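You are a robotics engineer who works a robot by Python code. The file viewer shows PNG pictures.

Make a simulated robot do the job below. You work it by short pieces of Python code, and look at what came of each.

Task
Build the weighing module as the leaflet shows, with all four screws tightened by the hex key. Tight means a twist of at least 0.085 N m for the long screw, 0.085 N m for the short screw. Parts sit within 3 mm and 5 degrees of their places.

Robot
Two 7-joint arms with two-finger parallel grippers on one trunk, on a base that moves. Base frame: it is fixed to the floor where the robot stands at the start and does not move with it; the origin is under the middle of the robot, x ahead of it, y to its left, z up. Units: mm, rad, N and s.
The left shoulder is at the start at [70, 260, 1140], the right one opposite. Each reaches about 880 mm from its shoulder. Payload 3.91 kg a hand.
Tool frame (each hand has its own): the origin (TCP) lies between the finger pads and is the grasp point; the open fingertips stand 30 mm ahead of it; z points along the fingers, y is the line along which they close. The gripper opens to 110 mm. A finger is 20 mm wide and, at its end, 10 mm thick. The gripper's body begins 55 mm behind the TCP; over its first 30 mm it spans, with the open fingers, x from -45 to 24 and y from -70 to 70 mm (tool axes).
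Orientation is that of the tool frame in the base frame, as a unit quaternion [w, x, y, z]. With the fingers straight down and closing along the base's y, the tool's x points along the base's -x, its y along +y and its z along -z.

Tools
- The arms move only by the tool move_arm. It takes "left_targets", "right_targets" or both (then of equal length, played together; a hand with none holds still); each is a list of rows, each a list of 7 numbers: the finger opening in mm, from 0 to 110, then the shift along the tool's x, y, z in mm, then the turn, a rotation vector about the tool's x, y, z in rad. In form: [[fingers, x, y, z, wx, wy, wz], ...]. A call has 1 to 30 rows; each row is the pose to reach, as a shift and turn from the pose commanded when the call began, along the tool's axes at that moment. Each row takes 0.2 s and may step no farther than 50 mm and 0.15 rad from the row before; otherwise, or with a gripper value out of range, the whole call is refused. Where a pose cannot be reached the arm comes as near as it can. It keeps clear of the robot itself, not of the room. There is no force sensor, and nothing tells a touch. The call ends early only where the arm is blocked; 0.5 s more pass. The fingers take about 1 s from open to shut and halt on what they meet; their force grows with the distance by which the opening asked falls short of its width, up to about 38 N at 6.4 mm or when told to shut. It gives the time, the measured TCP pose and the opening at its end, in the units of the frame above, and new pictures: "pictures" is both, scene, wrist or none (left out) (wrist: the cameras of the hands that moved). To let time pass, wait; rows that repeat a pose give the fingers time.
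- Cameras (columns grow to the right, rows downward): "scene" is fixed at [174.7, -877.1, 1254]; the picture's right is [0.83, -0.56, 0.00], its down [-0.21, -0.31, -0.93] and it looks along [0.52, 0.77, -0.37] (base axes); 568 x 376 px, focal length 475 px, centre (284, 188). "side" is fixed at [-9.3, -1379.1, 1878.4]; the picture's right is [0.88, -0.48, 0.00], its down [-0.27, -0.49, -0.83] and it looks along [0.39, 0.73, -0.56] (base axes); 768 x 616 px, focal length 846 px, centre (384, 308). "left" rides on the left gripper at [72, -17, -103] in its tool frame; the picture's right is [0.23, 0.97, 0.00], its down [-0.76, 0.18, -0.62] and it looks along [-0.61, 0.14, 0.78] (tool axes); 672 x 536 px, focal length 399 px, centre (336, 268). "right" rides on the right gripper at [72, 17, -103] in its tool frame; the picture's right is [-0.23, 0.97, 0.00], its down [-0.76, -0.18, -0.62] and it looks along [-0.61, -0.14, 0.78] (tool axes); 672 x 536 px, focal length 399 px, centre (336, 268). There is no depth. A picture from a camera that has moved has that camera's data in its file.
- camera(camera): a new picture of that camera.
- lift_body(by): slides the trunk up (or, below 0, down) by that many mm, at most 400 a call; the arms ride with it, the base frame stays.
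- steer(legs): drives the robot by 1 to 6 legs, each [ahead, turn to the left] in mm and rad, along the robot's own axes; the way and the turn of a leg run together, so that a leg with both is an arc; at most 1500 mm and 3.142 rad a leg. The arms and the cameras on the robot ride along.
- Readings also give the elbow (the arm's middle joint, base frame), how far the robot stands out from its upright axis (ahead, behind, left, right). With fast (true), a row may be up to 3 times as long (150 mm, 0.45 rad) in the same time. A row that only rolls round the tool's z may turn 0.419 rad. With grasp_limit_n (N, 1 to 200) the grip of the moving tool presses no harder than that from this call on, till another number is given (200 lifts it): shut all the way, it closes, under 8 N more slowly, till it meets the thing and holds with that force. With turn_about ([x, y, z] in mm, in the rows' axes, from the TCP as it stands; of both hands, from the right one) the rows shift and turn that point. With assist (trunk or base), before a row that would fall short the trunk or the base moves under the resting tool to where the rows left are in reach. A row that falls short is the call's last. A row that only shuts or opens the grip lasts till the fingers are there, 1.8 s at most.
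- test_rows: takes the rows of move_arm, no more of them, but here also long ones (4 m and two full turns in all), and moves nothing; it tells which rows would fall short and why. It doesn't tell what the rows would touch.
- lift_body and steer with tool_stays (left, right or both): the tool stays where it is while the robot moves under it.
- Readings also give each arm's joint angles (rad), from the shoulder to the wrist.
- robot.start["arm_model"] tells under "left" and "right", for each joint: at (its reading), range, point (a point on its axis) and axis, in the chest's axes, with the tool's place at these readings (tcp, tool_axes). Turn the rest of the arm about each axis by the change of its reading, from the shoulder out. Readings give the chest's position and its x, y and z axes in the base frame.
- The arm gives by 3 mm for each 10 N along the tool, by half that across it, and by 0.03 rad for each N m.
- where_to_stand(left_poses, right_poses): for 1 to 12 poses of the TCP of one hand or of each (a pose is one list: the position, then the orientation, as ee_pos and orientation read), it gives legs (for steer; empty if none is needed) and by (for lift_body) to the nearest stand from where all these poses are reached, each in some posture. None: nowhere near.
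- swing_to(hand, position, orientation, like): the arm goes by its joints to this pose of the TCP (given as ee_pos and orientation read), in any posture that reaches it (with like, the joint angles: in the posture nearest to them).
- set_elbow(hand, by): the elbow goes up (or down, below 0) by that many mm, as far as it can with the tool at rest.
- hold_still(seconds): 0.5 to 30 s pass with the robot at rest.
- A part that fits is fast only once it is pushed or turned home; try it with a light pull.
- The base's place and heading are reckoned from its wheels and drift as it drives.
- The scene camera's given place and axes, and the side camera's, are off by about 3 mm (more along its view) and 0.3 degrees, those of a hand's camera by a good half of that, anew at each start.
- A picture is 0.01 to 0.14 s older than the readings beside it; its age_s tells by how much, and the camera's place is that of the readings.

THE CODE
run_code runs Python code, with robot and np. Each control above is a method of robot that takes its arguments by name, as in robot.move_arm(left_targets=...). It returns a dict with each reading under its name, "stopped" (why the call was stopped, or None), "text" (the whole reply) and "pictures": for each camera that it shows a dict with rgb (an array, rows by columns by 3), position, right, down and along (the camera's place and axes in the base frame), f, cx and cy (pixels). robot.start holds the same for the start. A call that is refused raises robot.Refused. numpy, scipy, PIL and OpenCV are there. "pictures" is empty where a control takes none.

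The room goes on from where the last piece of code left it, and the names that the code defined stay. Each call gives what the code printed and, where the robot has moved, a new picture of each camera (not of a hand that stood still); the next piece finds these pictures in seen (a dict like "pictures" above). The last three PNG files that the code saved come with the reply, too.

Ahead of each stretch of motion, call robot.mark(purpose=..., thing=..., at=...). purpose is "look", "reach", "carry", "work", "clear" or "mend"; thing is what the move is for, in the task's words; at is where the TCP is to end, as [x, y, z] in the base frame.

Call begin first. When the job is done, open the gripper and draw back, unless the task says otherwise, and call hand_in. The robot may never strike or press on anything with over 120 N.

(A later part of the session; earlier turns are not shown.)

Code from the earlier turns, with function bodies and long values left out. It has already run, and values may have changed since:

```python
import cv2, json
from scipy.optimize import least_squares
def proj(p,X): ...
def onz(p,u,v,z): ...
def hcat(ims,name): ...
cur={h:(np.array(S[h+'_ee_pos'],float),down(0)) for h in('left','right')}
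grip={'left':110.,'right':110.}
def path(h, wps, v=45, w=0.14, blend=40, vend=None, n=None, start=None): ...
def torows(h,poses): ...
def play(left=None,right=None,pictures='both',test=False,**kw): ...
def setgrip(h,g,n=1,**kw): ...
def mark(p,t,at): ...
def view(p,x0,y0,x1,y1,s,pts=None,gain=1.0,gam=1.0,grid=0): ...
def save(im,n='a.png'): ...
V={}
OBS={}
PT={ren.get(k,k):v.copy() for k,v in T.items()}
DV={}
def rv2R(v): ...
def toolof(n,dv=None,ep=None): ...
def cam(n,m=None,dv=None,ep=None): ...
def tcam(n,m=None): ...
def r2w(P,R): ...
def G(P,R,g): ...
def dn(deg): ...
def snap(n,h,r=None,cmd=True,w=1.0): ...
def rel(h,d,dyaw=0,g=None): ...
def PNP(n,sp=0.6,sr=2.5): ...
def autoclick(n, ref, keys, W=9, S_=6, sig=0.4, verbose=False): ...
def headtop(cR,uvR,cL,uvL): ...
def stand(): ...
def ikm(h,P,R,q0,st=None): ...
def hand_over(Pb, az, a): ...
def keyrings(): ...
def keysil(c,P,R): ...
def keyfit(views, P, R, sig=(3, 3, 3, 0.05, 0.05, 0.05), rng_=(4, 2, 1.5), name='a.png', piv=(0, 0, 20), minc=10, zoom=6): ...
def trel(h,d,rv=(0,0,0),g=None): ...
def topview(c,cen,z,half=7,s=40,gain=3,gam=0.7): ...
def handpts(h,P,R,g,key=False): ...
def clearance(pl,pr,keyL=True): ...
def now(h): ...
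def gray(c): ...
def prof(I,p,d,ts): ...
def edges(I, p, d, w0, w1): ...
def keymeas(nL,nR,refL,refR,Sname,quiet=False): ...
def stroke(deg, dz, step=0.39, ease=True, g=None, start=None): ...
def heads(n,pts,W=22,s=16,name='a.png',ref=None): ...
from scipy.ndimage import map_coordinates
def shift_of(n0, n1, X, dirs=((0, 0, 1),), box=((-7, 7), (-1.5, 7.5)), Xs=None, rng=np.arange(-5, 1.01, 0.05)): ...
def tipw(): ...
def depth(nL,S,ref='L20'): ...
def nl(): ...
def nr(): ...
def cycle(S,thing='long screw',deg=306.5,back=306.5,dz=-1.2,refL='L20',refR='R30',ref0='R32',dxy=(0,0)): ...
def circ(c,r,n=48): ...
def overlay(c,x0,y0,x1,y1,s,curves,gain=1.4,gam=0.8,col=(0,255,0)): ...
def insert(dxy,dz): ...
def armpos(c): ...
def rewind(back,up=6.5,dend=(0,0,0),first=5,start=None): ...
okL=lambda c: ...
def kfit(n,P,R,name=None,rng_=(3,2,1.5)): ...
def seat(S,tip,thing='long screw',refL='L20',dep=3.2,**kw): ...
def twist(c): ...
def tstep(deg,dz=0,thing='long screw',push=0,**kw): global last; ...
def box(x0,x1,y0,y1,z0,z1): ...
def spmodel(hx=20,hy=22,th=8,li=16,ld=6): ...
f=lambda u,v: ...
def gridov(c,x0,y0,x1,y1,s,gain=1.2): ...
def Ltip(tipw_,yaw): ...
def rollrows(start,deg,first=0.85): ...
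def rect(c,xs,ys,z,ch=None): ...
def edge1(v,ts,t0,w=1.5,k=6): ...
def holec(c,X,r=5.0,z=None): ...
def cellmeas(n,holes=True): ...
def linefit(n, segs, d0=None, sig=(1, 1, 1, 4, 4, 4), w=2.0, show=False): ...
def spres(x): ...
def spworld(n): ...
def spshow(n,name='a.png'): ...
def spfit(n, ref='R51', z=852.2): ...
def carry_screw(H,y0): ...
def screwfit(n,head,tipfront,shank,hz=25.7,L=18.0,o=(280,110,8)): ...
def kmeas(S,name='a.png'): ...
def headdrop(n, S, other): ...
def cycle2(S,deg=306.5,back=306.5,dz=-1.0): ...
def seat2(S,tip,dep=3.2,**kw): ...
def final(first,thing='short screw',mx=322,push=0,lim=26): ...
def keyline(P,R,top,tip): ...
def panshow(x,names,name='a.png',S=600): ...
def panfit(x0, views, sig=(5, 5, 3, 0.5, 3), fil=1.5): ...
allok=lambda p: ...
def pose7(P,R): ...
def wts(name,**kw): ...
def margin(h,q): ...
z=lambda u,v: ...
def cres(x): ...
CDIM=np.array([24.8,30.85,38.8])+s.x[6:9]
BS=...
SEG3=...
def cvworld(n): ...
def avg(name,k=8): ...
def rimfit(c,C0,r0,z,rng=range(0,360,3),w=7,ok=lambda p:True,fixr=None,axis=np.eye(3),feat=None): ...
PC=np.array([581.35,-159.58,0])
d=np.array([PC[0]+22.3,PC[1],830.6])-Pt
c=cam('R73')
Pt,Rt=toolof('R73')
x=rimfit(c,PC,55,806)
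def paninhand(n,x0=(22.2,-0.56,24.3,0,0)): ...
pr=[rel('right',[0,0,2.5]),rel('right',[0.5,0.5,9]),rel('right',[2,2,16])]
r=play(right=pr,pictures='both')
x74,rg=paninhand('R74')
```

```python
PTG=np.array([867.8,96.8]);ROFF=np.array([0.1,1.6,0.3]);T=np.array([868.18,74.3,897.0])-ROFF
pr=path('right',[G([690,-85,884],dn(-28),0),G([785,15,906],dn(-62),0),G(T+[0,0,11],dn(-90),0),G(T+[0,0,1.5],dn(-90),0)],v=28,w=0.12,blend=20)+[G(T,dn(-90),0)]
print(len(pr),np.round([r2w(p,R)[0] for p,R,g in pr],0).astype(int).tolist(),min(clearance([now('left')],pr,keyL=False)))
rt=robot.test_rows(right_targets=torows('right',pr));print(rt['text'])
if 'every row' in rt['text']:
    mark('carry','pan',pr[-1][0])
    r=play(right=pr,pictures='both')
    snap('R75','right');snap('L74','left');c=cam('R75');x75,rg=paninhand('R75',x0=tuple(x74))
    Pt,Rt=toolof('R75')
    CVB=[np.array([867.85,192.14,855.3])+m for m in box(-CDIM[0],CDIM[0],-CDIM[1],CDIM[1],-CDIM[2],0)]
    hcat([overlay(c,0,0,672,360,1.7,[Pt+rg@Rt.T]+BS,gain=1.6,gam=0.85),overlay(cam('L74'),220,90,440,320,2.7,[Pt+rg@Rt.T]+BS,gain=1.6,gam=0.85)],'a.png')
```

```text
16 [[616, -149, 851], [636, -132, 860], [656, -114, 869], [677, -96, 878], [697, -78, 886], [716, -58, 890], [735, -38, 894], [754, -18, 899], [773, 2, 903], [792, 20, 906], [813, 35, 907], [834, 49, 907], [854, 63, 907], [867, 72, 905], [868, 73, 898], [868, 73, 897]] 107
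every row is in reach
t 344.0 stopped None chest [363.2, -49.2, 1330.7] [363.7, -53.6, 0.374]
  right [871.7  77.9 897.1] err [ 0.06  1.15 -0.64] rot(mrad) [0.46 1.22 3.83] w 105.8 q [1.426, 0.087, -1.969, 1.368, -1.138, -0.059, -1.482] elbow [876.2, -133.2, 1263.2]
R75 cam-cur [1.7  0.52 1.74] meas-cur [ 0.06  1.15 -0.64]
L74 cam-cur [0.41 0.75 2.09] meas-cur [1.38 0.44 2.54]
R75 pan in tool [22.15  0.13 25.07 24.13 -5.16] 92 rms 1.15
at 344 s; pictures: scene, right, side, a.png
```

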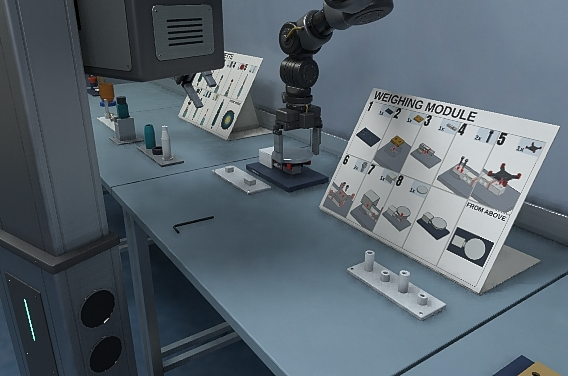

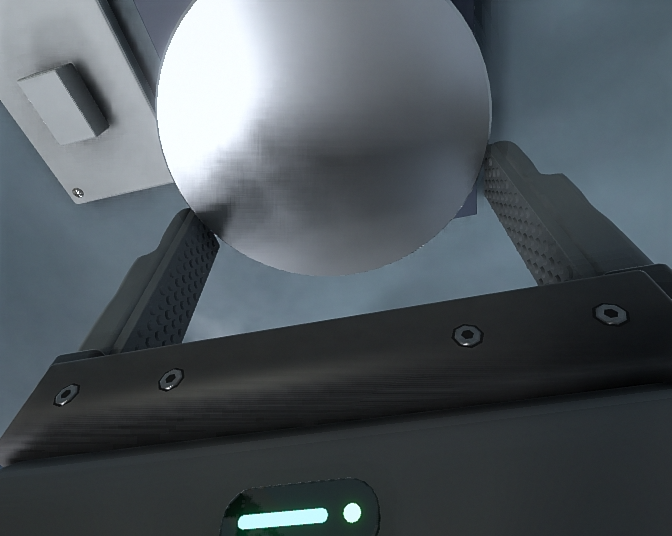

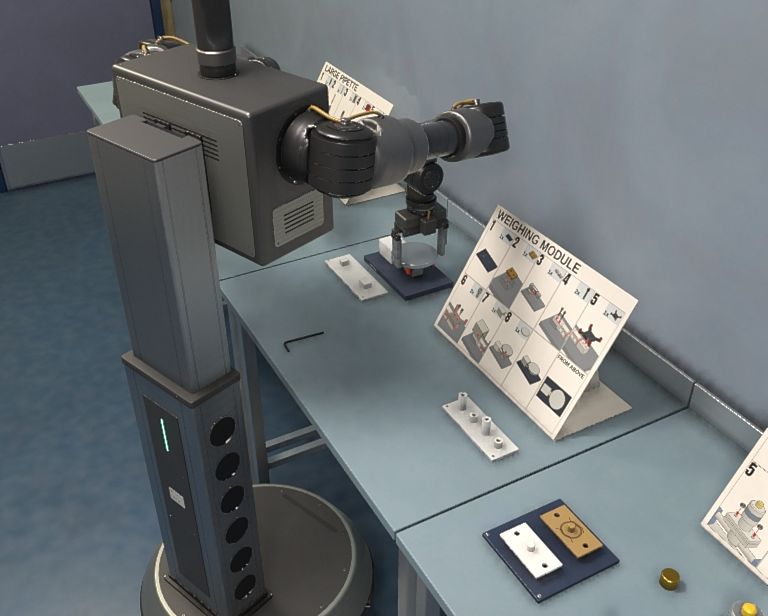

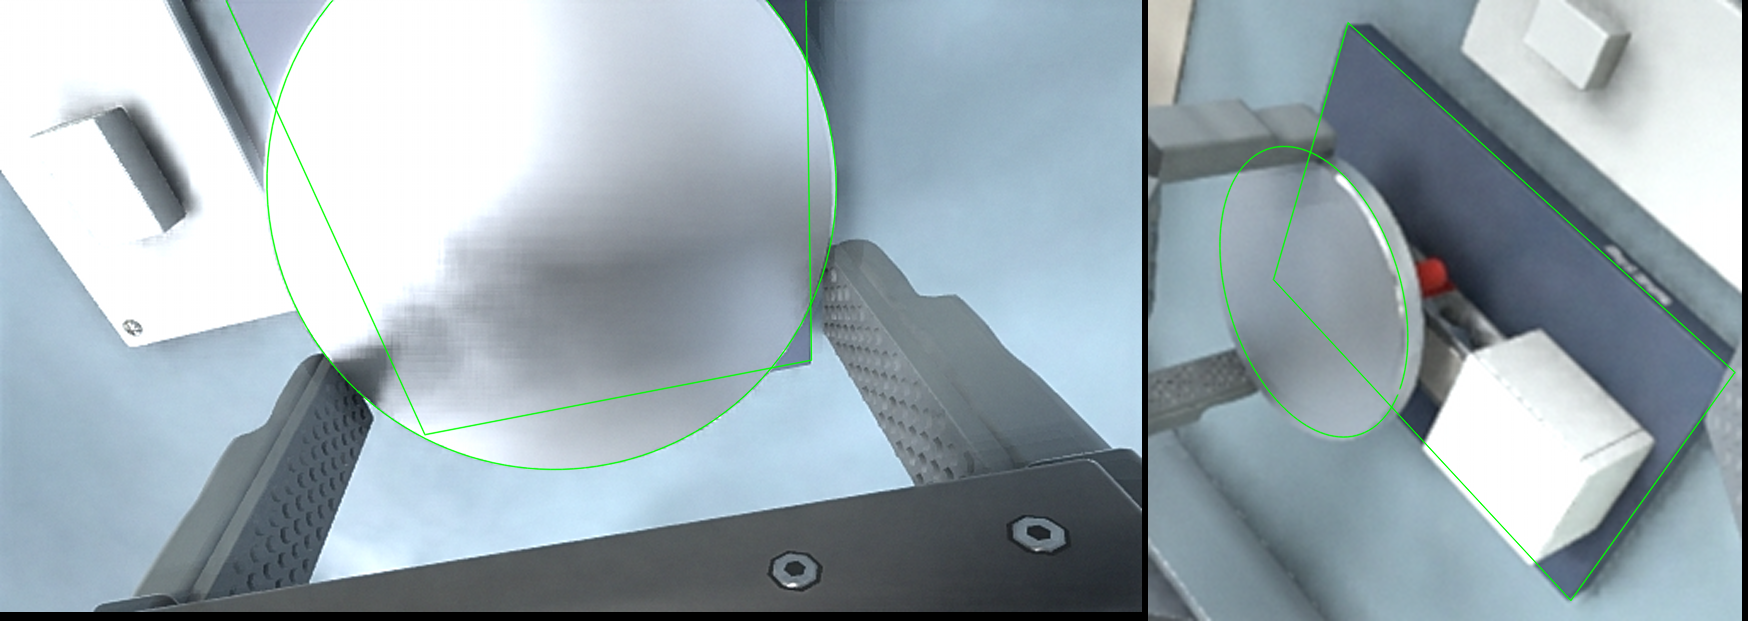

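```python
c=cam('R55')
PT['rk riv']=onz(c,94.7,210.8,807.9);PT['rk b1']=onz(c,41.8,108.2,820.2);PT['rk b2']=onz(c,77.5,97.5,820.2);PT['rk b3']=onz(c,108.5,162.0,820.2)
for k in('rk riv','rk b1','rk b2','rk b3','base c4'): OBS[('R55',k)]=(*proj(c,PT[k]),0.4)
for n in('R60','R62','R57'):
    got=autoclick(n,'R55',['rk riv','rk b1','rk b2','rk b3','base c4'],W=7,verbose=False);print(n,{k:np.round(np.array(OBS[(n,k)][:2])-proj(cam(n),PT[k]),1).tolist() for k in got})
got=autoclick('R75','R55',['rk riv','rk b1','rk b2','rk b3','base c4'],W=7,verbose=True)
SEG4=[([803.3,112,816.25],[803.25,135,816.25],1),([932.65,118,816.3],[932.6,134,816.3],1)]
Pt,Rt=PNP('R75',1.0,3)
_,rg=paninhand('R74',x0=tuple(x74))
cen=Pt+Rt@x74[:3];print('pan centre',cen,'to go',PTG-cen[:2])
c=cam('R75');tc=tcam('R75')
hcat([overlay(c,10,0,230,240,3.2,[Pt+rg@Rt.T]+BS,gain=1.1,gam=1),overlay(c,400,0,540,240,3.2,[Pt+rg@Rt.T]+BS,gain=1.8,gam=0.85)],'a.png')
```

```text
R60 {'rk riv': [0.6, 0.1], 'rk b2': [0.4, 0.2], 'rk b3': [0.3, 0.1], 'base c4': [0.0, -0.1]}
R62 {'rk b2': [0.3, -0.2], 'rk b3': [0.5, -0.1], 'base c4': [0.1, -0.2]}
R57 {'rk b1': [0.1, 0.4], 'rk b2': [-0.1, 0.2], 'rk b3': [0.1, -0.1], 'base c4': [-0.3, -0.0]}
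rk b2 [1.52 3.32] 0.93
rk b3 [0.96 1.71] 0.97
base c4 [-0.79  2.03] 0.99
R75 tool [869.15  74.33 897.27] yaw -89.89 tilt [-1.8   1.59] | -cmd [1.07 1.63 0.57] [1.59 1.8  1.9 ] maxres 1.3
R74 pan in tool [22.52 -0.35 24.34  5.38 -7.13] 89 rms 0.77
pan centre [868.68  96.86 872.97] to go [-0.88 -0.06]
at 344 s; pictures: a.png
```

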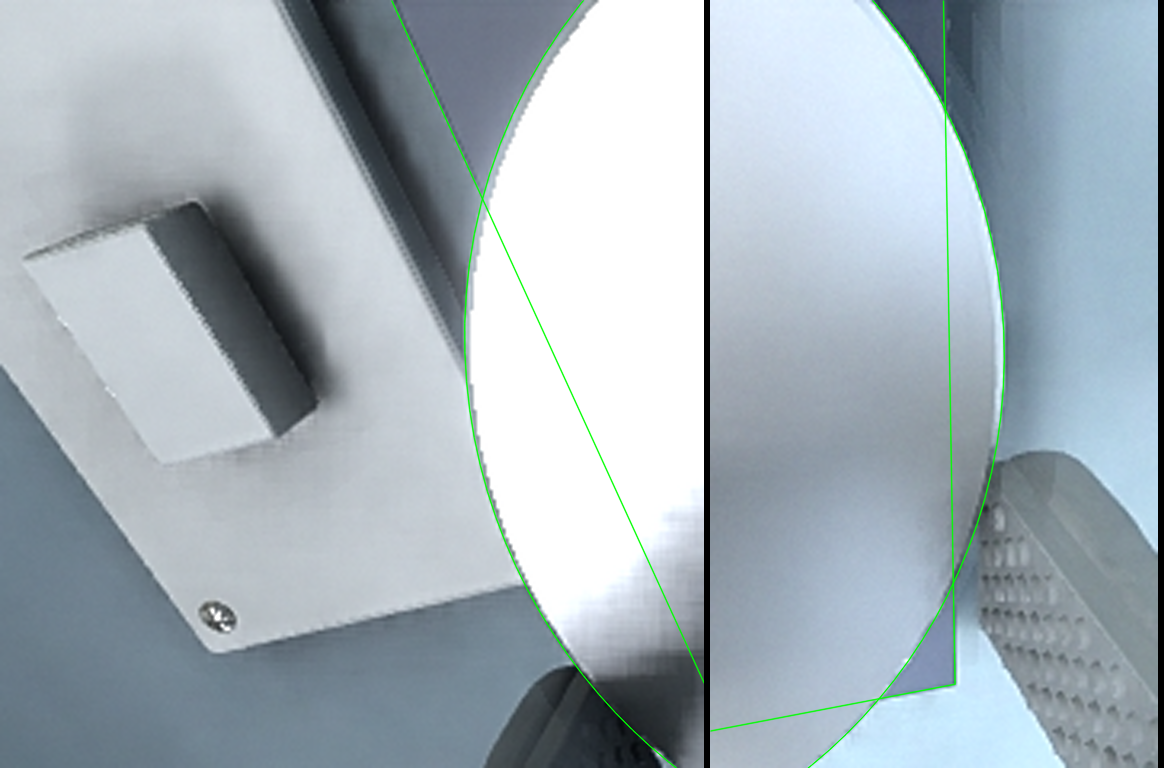

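```python
pr=[rel('right',[-0.65,0,dz]) for dz in(-1.2,-4,-7.5,-10,-11)]
mark('carry','pan',pr[-1][0])
r=play(right=pr,pictures='both')
snap('R76','right');snap('L75','left')
got=autoclick('R76','R75',['rk b2','rk b3','base c4'],W=7,verbose=True)
OBS[('R75','rk riv')]=(10+218/3.2,617/3.2,0.4);OBS[('R75','rk b1')]=(10+24/3.2,259/3.2,0.4)
got=autoclick('R76','R75',['rk riv','rk b1'],W=7,verbose=True)
Pt,Rt=PNP('R76',1.0,3);cen=Pt+Rt@x74[:3];print('pan centre',cen,'to go',PTG-cen[:2])
c=cam('R76')
hcat([overlay(c,0,0,560,300,1.9,[Pt+rg@Rt.T]+BS,gain=1.3,gam=0.9),view(cam('L75'),220,90,440,320,2.6,None,gain=1.6,gam=0.85)],'a.png')
```

```text
t 345.2 stopped None chest [362.6, -48.9, 1329.9] [363.7, -53.6, 0.374]
  right [871.8  77.5 888. ] err [0.81 0.74 1.26] rot(mrad) [ 1.88 -0.19  3.83] w 105.8 q [1.408, 0.082, -1.977, 1.347, -1.122, -0.068, -1.496] elbow [872.3, -134.9, 1257.5]
R76 cam-cur [0.51 2.45 2.4 ] meas-cur [0.81 0.74 1.26]
L75 cam-cur [-0.03  0.77  2.23] meas-cur [0.88 0.54 2.74]
rk b2 [2.07 3.17] 0.97
rk b3 [0.94 1.39] 0.98
base c4 [-2.01  1.31] 0.99
R76 tool [868.68  74.83 887.87] yaw -89.87 tilt [-0.4   2.69] | -cmd [1.25 2.13 2.17] [2.69 0.39 2.2 ] maxres 1.1
pan centre [868.24  97.39 863.59] to go [-0.44 -0.59]
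at 345 s; pictures: scene, right, side, a.png
```

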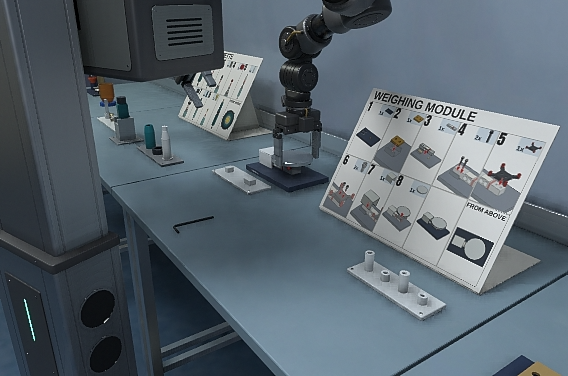

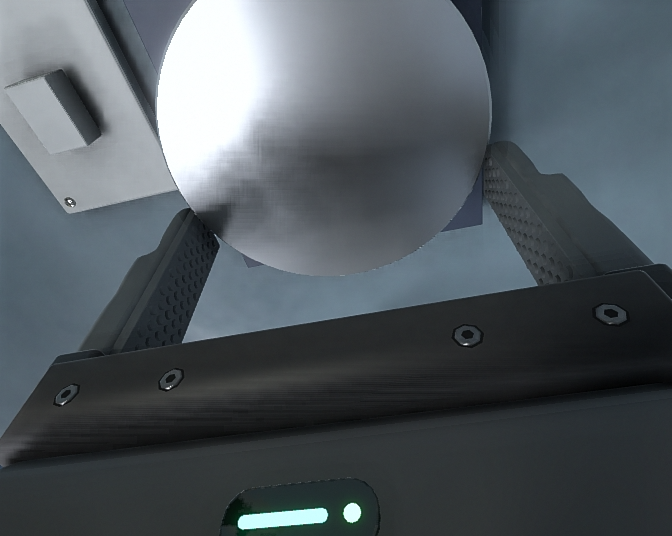

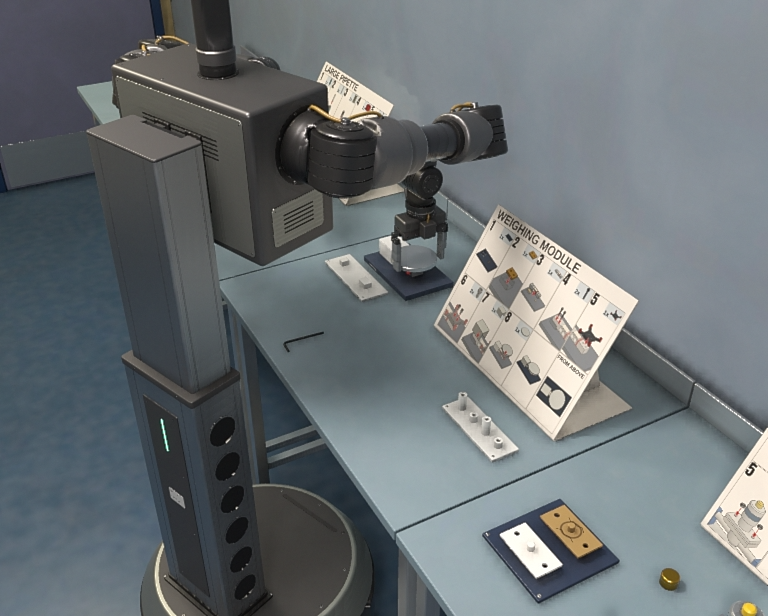

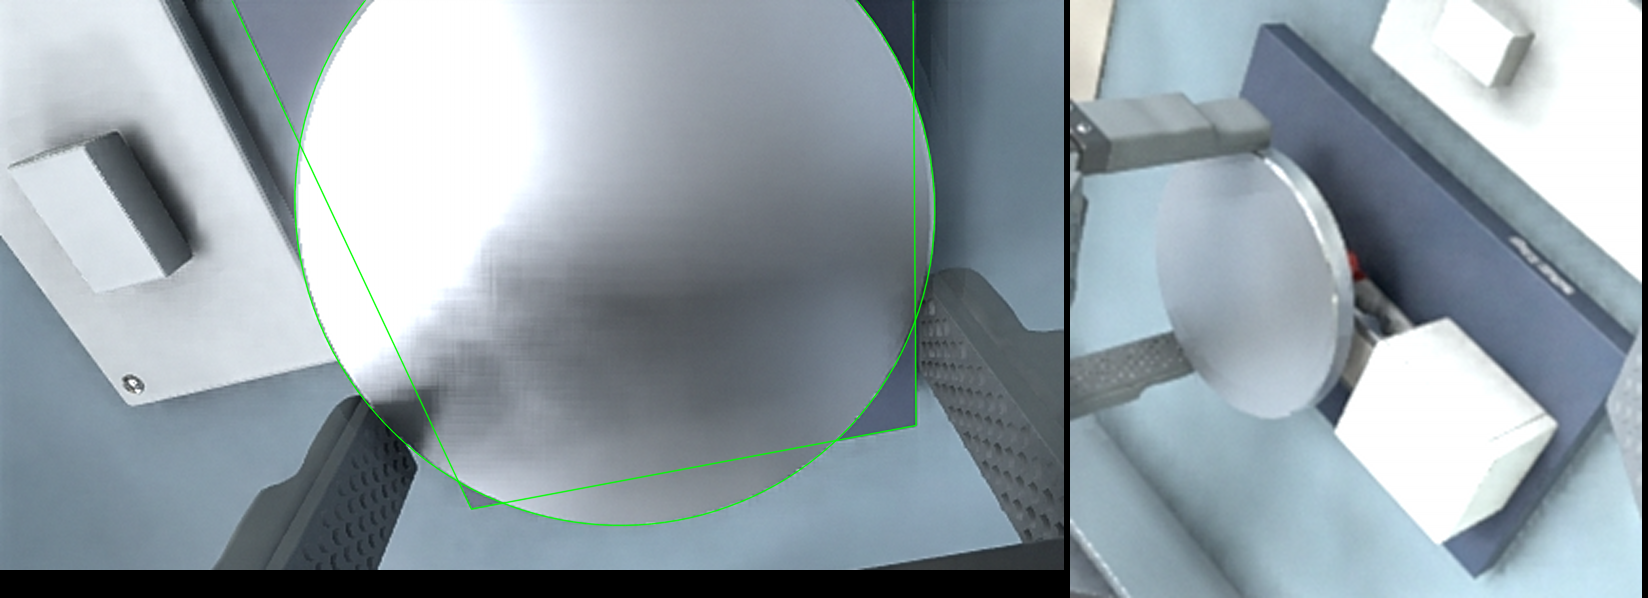

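```python
import inspect
print(now('right'))
print(cur['right'], grip)
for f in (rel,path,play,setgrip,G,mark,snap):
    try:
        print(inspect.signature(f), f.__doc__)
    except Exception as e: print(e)
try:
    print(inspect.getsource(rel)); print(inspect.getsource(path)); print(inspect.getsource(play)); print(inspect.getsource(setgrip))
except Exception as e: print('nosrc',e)
from PIL import Image
a=robot.camera(camera='left')['pictures']['left']['rgb']; b=robot.camera(camera='right')['pictures']['right']['rgb']
Image.fromarray(np.hstack([a,b]).astype(np.uint8)).save('now.png')
```

```text
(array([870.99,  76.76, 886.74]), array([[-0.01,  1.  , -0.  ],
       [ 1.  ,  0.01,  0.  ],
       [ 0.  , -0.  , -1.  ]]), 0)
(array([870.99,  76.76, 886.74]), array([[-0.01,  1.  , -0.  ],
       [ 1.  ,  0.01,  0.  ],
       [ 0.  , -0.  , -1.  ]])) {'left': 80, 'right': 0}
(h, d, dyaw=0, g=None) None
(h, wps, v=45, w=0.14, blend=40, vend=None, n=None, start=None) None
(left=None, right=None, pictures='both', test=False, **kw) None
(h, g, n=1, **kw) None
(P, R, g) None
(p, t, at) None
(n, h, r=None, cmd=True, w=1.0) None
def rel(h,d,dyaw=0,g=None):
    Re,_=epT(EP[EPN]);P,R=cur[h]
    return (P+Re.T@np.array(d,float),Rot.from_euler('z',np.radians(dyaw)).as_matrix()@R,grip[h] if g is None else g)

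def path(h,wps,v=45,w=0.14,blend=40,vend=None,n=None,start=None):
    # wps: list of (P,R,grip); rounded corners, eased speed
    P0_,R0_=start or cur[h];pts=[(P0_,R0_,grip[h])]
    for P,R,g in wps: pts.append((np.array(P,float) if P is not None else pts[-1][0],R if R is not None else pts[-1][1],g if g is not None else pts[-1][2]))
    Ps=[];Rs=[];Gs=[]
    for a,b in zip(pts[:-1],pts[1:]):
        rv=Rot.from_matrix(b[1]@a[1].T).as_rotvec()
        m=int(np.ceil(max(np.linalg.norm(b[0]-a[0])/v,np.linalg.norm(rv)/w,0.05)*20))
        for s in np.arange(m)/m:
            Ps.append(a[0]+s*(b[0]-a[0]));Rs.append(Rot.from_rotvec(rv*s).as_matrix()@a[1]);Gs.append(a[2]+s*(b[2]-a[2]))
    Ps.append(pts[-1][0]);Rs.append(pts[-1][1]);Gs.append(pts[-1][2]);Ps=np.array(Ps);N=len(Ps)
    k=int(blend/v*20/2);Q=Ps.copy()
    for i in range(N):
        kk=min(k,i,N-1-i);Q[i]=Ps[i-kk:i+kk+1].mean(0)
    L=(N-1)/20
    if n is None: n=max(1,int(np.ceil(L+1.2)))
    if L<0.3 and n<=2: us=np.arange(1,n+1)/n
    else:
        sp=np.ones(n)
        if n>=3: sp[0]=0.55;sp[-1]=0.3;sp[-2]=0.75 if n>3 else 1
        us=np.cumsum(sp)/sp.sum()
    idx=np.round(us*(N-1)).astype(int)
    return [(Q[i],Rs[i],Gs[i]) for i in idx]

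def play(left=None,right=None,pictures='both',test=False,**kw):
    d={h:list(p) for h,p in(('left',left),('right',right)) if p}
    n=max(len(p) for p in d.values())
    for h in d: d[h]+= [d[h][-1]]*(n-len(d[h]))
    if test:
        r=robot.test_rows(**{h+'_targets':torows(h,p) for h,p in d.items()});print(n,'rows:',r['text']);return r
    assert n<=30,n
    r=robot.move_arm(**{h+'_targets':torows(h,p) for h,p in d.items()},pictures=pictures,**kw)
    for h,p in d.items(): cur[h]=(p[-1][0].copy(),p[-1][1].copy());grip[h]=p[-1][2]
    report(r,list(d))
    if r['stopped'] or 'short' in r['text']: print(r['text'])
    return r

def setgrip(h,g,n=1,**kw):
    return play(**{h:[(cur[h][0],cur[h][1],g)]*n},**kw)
at 345 s; pictures: now.png
```

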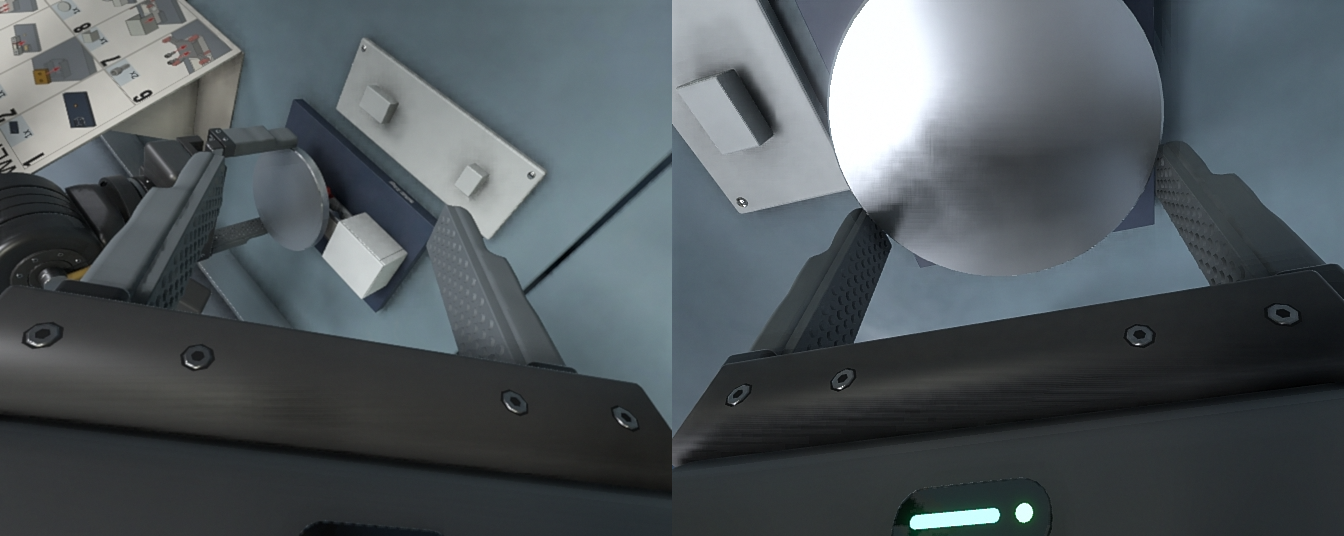

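```python
mark('clear','pan',[871,77,887])
r=setgrip('right',110)
print(r['text'][:1200])
snap('R77','right'); snap('L76','left')
```

```text
t 345.7 stopped None chest [364.7, -49.0, 1330.4] [363.7, -53.6, 0.374]
  right [872.4  78.2 886.7] err [ 1.41  1.44 -0.04] rot(mrad) [-6.62  2.61  1.  ] w 109.9 q [1.405, 0.075, -1.981, 1.332, -1.126, -0.059, -1.501] elbow [873.8, -130.2, 1254.6]
time: 345.7
left_ee_pos: [701.3, 273.1, 1038.5]
left_orientation: [0.033, -0.085, 0.92, -0.381]
left_gripper_width: 79.4
left_joint angles: [1.265, 0.923, -1.48, 1.995, -0.911, 0.288, 2.457]
left_elbow: [456.7, 570.8, 1260.9]
right_ee_pos: [872.4, 78.2, 886.7]
right_orientation: [0.001, 0.704, 0.71, -0.003]
right_gripper_width: 109.9
right_joint angles: [1.405, 0.075, -1.981, 1.332, -1.126, -0.059, -1.501]
right_elbow: [873.8, -130.2, 1254.6]
right joints allow a turn about the tool's z of: [4.712, -1.745]
trunk travel left (down, up): [-842.0, 98.0]
robot x, y, heading: [363.7, -53.6, 0.374]
stands out: [590.0, 284.0, 614.0, 335.0]
chest position: [364.7, -49.0, 1330.4]
chest axes: [[0.9315, 0.3637, -0.0005], [-0.3637, 0.9315, -0.0004], [0.0003, 0.0005, 1.0]]
R77 cam-cur [0.66 2.7  0.21] meas-cur [ 1.41  1.44 -0.04]
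L76 cam-cur [0.19 0.8  1.51] meas-cur [-0.82  0.44  2.24]
at 346 s; pictures: scene, right, side
```

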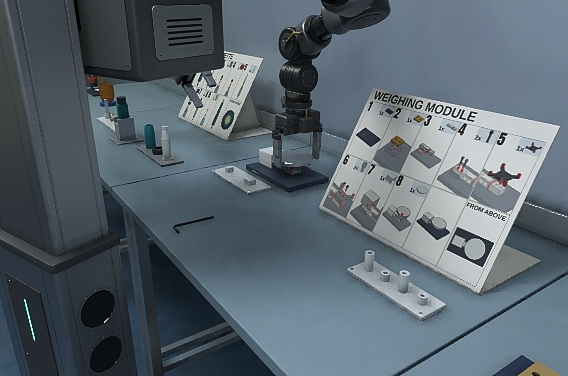

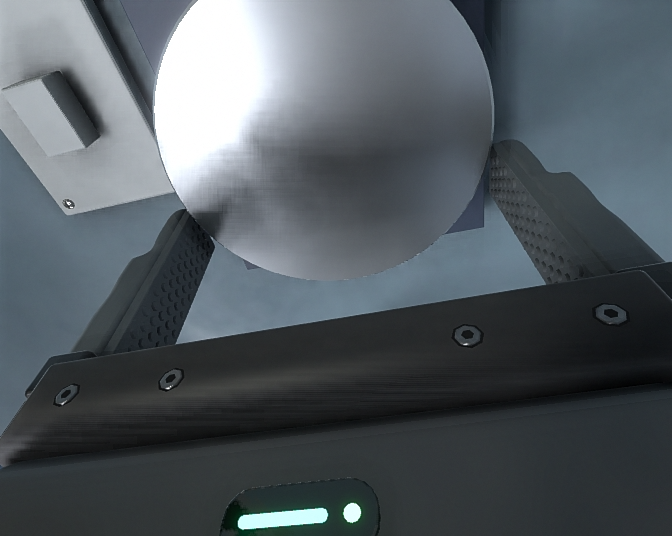

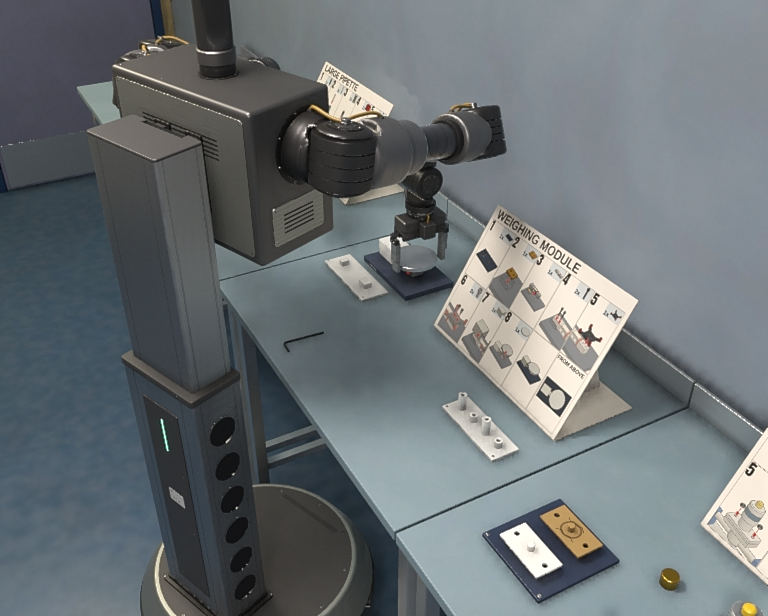

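```python
wps=[rel('right',(0,-14,8)),rel('right',(0,-26,36)),rel('right',(-35,-42,80)),rel('right',(-85,-50,110))]
pr=path('right',wps[:2],v=14,blend=12)[:-1]
pr=pr[:-1]+path('right',wps[1:],v=34,blend=30,start=(pr[-2][0],pr[-2][1]))
for p in pr: print(np.round(p[0],1),p[2])
play(right=pr,test=True)
```

```text
[871.   70.9 890.1] 110.0
[871.1  61.5 898. ] 110.0
[871.2  56.2 910. ] 110.0
[869.1  51.  922.4] 110.0
[853.3  42.3 945.3] 110.0
[835.4  34.9 965.9] 110.0
[812.1  30.3 981.3] 110.0
[793.5  27.2 992.4] 110.0
[786.4  26.  996.7] 110
9 rows: every row is in reach
at 346 s; pictures: scene, side
```

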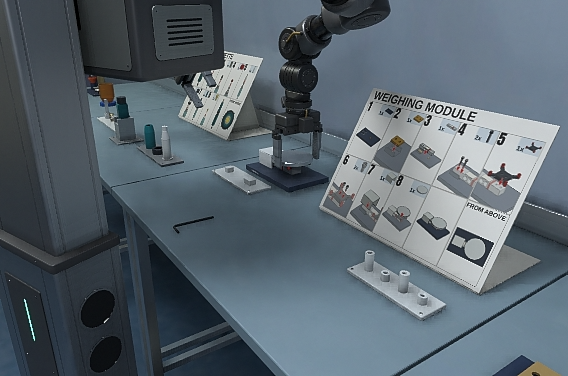

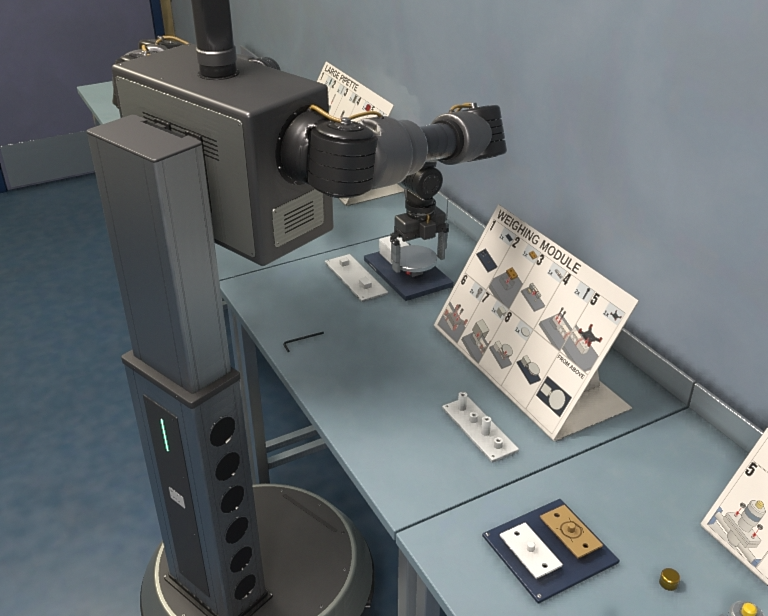

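```python
mark('clear','pan',[786,26,997])
r=play(right=pr)
snap('R78','right'); snap('L77','left')
Image.fromarray(np.hstack([cam('L77')['rgb'],cam('R78')['rgb']]).astype(np.uint8)).save('now.png')
```

```text
t 348.0 stopped None chest [362.7, -48.7, 1336.0] [363.7, -53.6, 0.374]
  right [786.6  26.8 996.7] err [ 0.21  0.78 -0.01] rot(mrad) [-2.37  1.21  1.  ] w 109.9 q [1.621, 0.183, -1.927, 1.97, -1.23, -0.084, -1.016] elbow [889.4, -166.7, 1345.5]
R78 cam-cur [0.28 2.36 2.04] meas-cur [ 0.21  0.78 -0.01]
L77 cam-cur [-0.    0.8   1.42] meas-cur [-0.92  0.34  2.14]
at 348 s; pictures: scene, right, side, now.png
```

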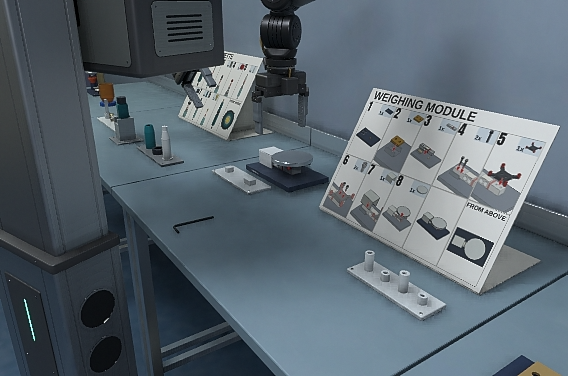

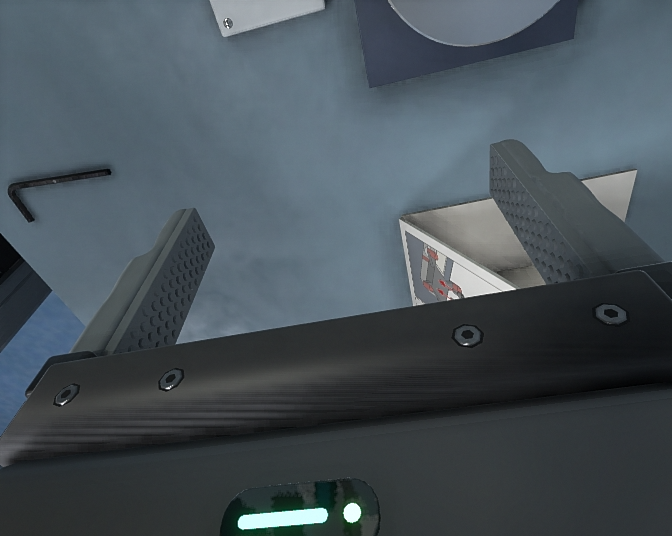

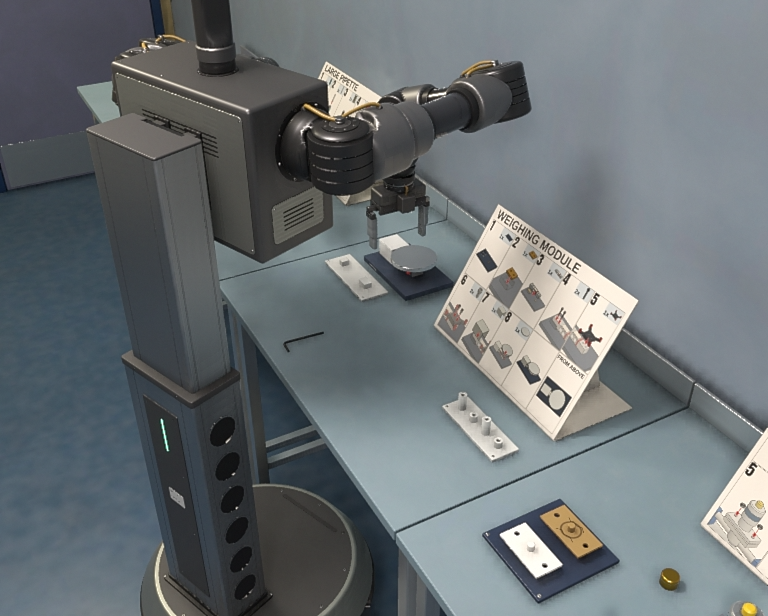

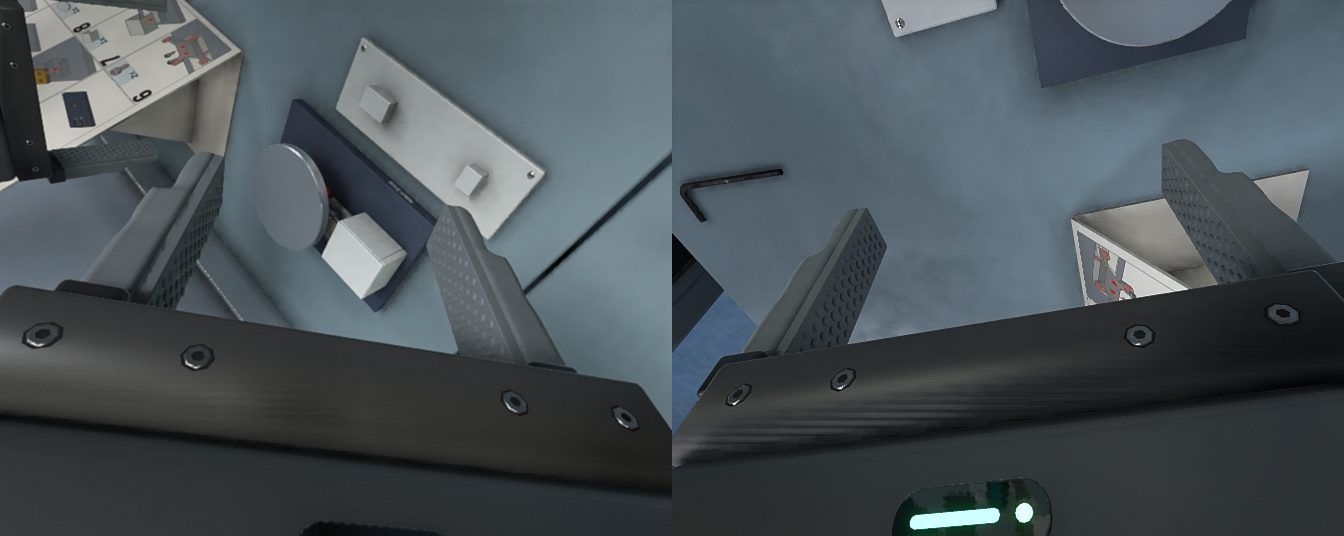

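```python
print(SEG3)
print([k for k in V if k in DV][-12:])
linefit('L77',SEG3,d0=DV.get('L75'))
cL=cam('L77')
C=np.array([868.1,97.0])
curves=[circ([*C,865.6],55),circ([*C,857.6],55),BS]
im1=overlay(cL,240,85,450,325,4,curves,1.3,0.8)
im2=view(cL,240,85,450,325,4,None,1.3,0.8)
save(hcat([im1,im2]),'a.png') if False else Image.fromarray(np.hstack([im1,im2])).save('a.png')
print([k for k in V][:20])
```

```text
[([806, 230.93, 816.22], [860, 231.05, 816.3], 2), ([890, 231.1, 816.3], [930, 231.2, 816.4], 2), ([803.1, 228, 816.22], [803.16, 172, 816.22], 1), ([932.4, 228, 816.4], [932.6, 140, 816.3], 1), ([855, 124.55, 844.5], [881, 124.55, 844.5], 1)]
['L62', 'L63', 'L64', 'L65', 'L66', 'L67', 'L68', 'R67', 'R69', 'R70', 'R75', 'R76']
L77 11 rms 2.75 tool [ 700.62  269.54 1035.86] yaw 9.68 tilt [ 115.97 -697.38] -cmd [ 0.62 -0.46  0.86]
['sc', 'sd', 'L0', 'R0', 'L1', 'R1', 'R2', 'R2g', 'L2', 'R3', 'L3', 'R4', 'L4', 'L4g', 'L5', 'L6', 'L7', 'L8', 'R5', 'L9']
at 348 s; pictures: a.png
```

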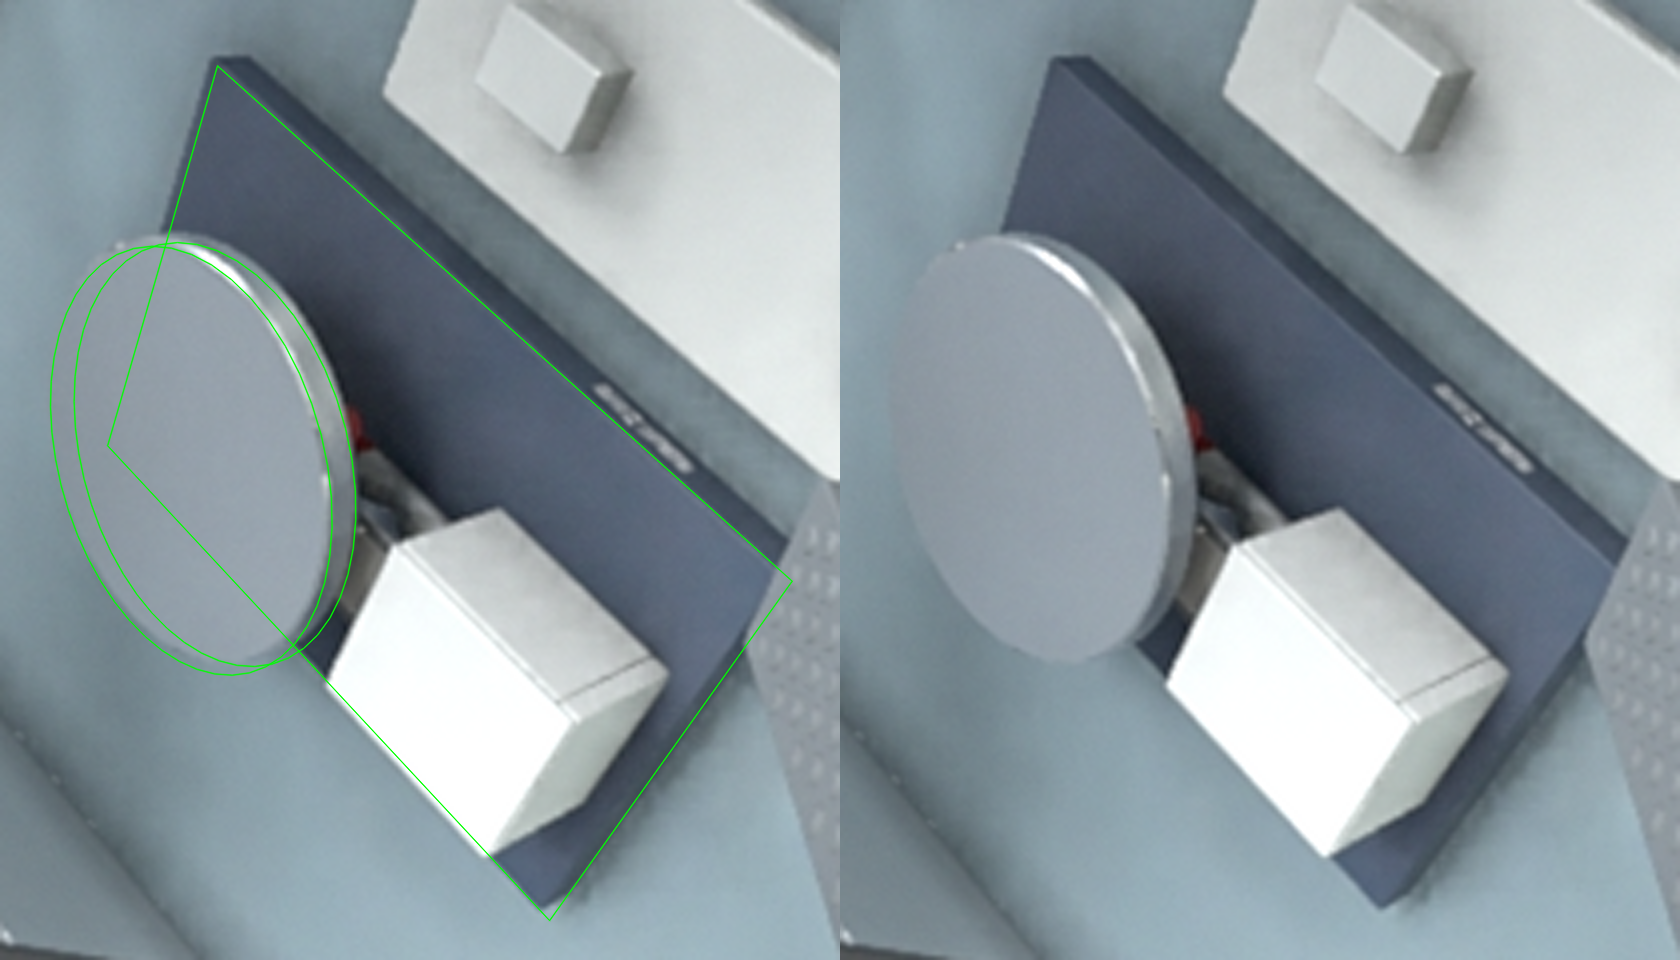

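```python
print(np.round(BS,1))
print({k:np.round(v,1).tolist() for k,v in PT.items() if k.startswith('rk') or k.startswith('base')})
DV.pop('L77',None)
cL=cam('L77')
for k in PT:
    if k.startswith('rk') or k.startswith('base'): print(k,proj(cL,PT[k]).round(1))
keys=[k for k in PT if k.startswith('rk') or k.startswith('base')]
im=view(cL,270,20,570,330,4,[proj(cL,PT[k]) for k in keys],1.0,1.0,grid=20)
Image.fromarray(im).save('a.png')
```

```text
[[[803.4  21.9 816.3]
  [803.1 230.9 816.2]
  [932.4 231.2 816.4]
  [932.9  22.4 816.2]
  [803.4  21.9 816.3]]]
{'base c1': [803.4, 21.9, 816.3], 'base c2': [803.1, 230.9, 816.2], 'base c3': [932.4, 231.2, 816.4], 'base c4': [932.9, 22.4, 816.2], 'base c1low': [804.1, 21.9, 804.2], 'rk riv': [724.0, 78.9, 807.9], 'rk b1': [742.2, 136.3, 820.2], 'rk b2': [760.7, 136.8, 820.2], 'rk b3': [756.9, 106.8, 820.2]}
base c1 [294.   99.7]
base c2 [437.  229.1]
base c3 [376.4 313.4]
base c4 [266.5 194.6]
base c1low [302.3  99.8]
rk riv [364.2  51.1]
rk b1 [391.2 106.3]
rk b2 [382.3 126. ]
rk b3 [361.6 103.3]
at 348 s; pictures: a.png
```

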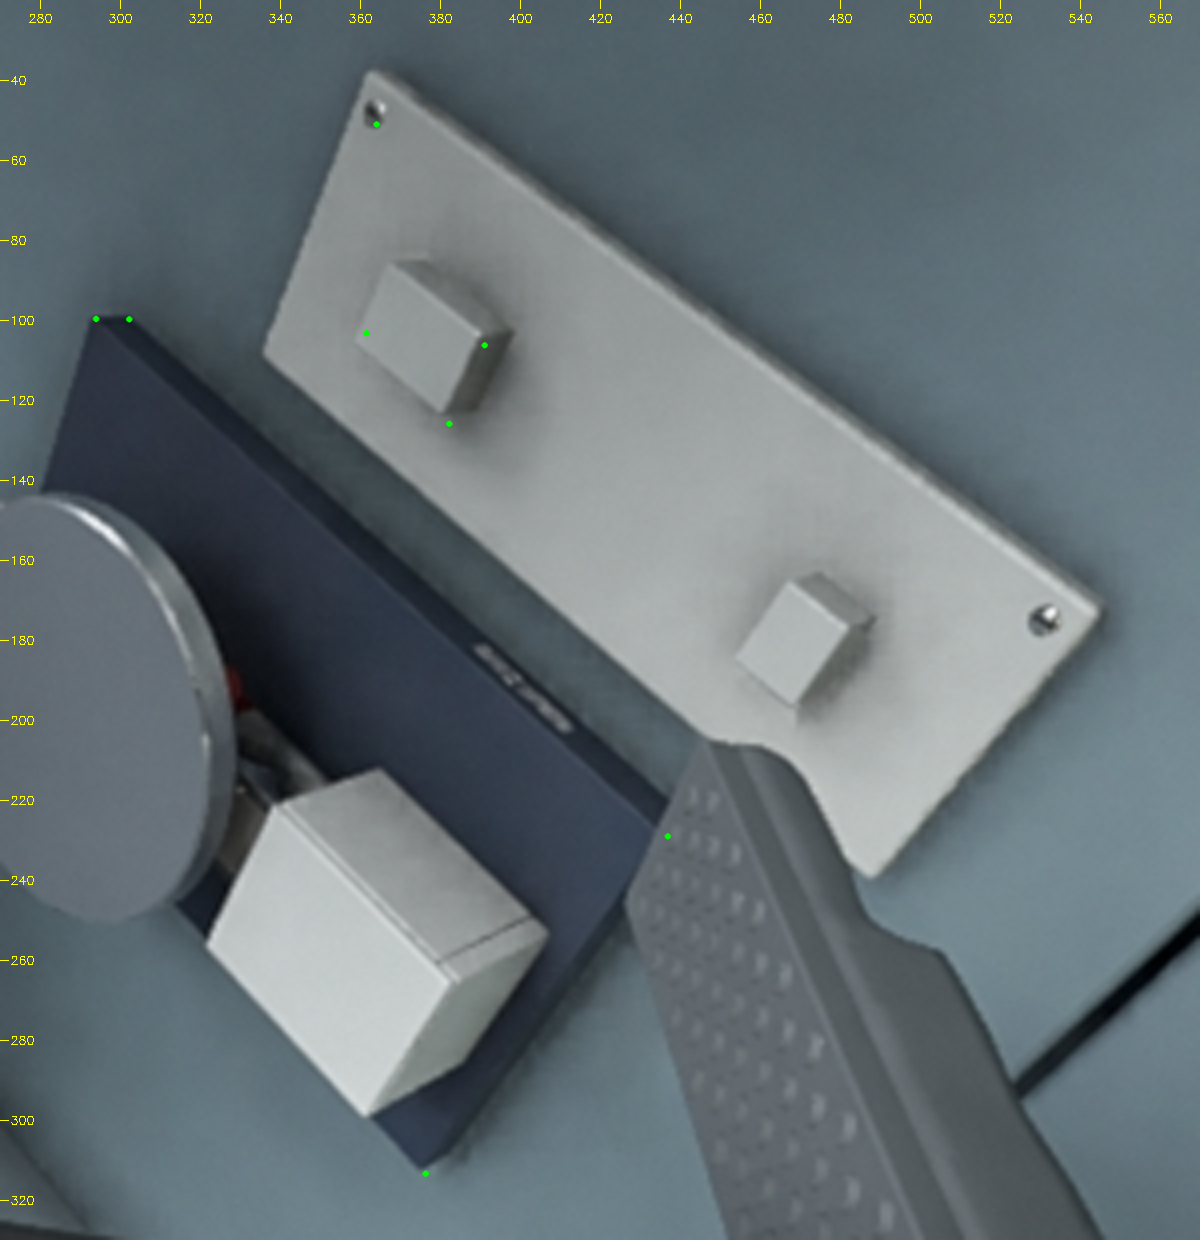

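```python
P4=lambda u,v:(270+u/4,20+v/4,0.7)
OBS[('L77','base c1')]=P4(91,316);OBS[('L77','base c1low')]=P4(128,315);OBS[('L77','base c3')]=P4(423,1168);OBS[('L77','rk riv')]=P4(374,114);OBS[('L77','rk b1')]=P4(481,337);OBS[('L77','rk b2')]=P4(444,414)
PNP('L77',1.5,5)
cL=cam('L77')
got=autoclick('R77','R76',['rk b2','rk b3','base c4'],W=7);print(got)
if got: PNP('R77',1.0,3)
cR=cam('R77');cR8=cam('R78')
curves=[circ([*C,865.6],55),circ([*C,857.6],55),BS[0]]
im1=overlay(cL,240,85,450,325,4,curves,1.3,0.8)
im2=overlay(cR,130,0,530,320,3,[circ([*C,863.6],55,120),BS[0]],1.0,1.0)
Image.fromarray(np.hstack([im1,im2])).save('a.png')
im3=overlay(cR8,200,0,600,110,4,[circ([*C,865.6],55,120),circ([*C,857.6],55,120),BS[0]],1.2,0.9)
Image.fromarray(im3).save('b.png')
sc=cam('sc');sd=cam('sd')
a=robot.camera(camera='scene')['pictures']['scene']['rgb'];b=robot.camera(camera='side')['pictures']['side']['rgb']
sc=dict(sc,rgb=a);sd=dict(sd,rgb=b)
Image.fromarray(np.hstack([view(sc,235,130,335,200,8,None,1.3,0.9),view(sd,355,230,455,300,8,None,1.1,0.9)])).save('c.png')
```

```text
L77 tool [ 700.65  271.59 1035.88] yaw 9.95 tilt [ 121.66 -695.49] | -cmd [0.65 1.59 0.88] [ 1.38  0.73 -0.87] maxres 1.1
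['rk b2', 'rk b3', 'base c4']
R77 tool [868.86  75.33 885.45] yaw -89.87 tilt [-4.12 -2.45] | -cmd [  86.43   52.63 -110.25] [-2.45  4.13  2.21] maxres 1.5
at 348 s; pictures: b.png, c.png
```

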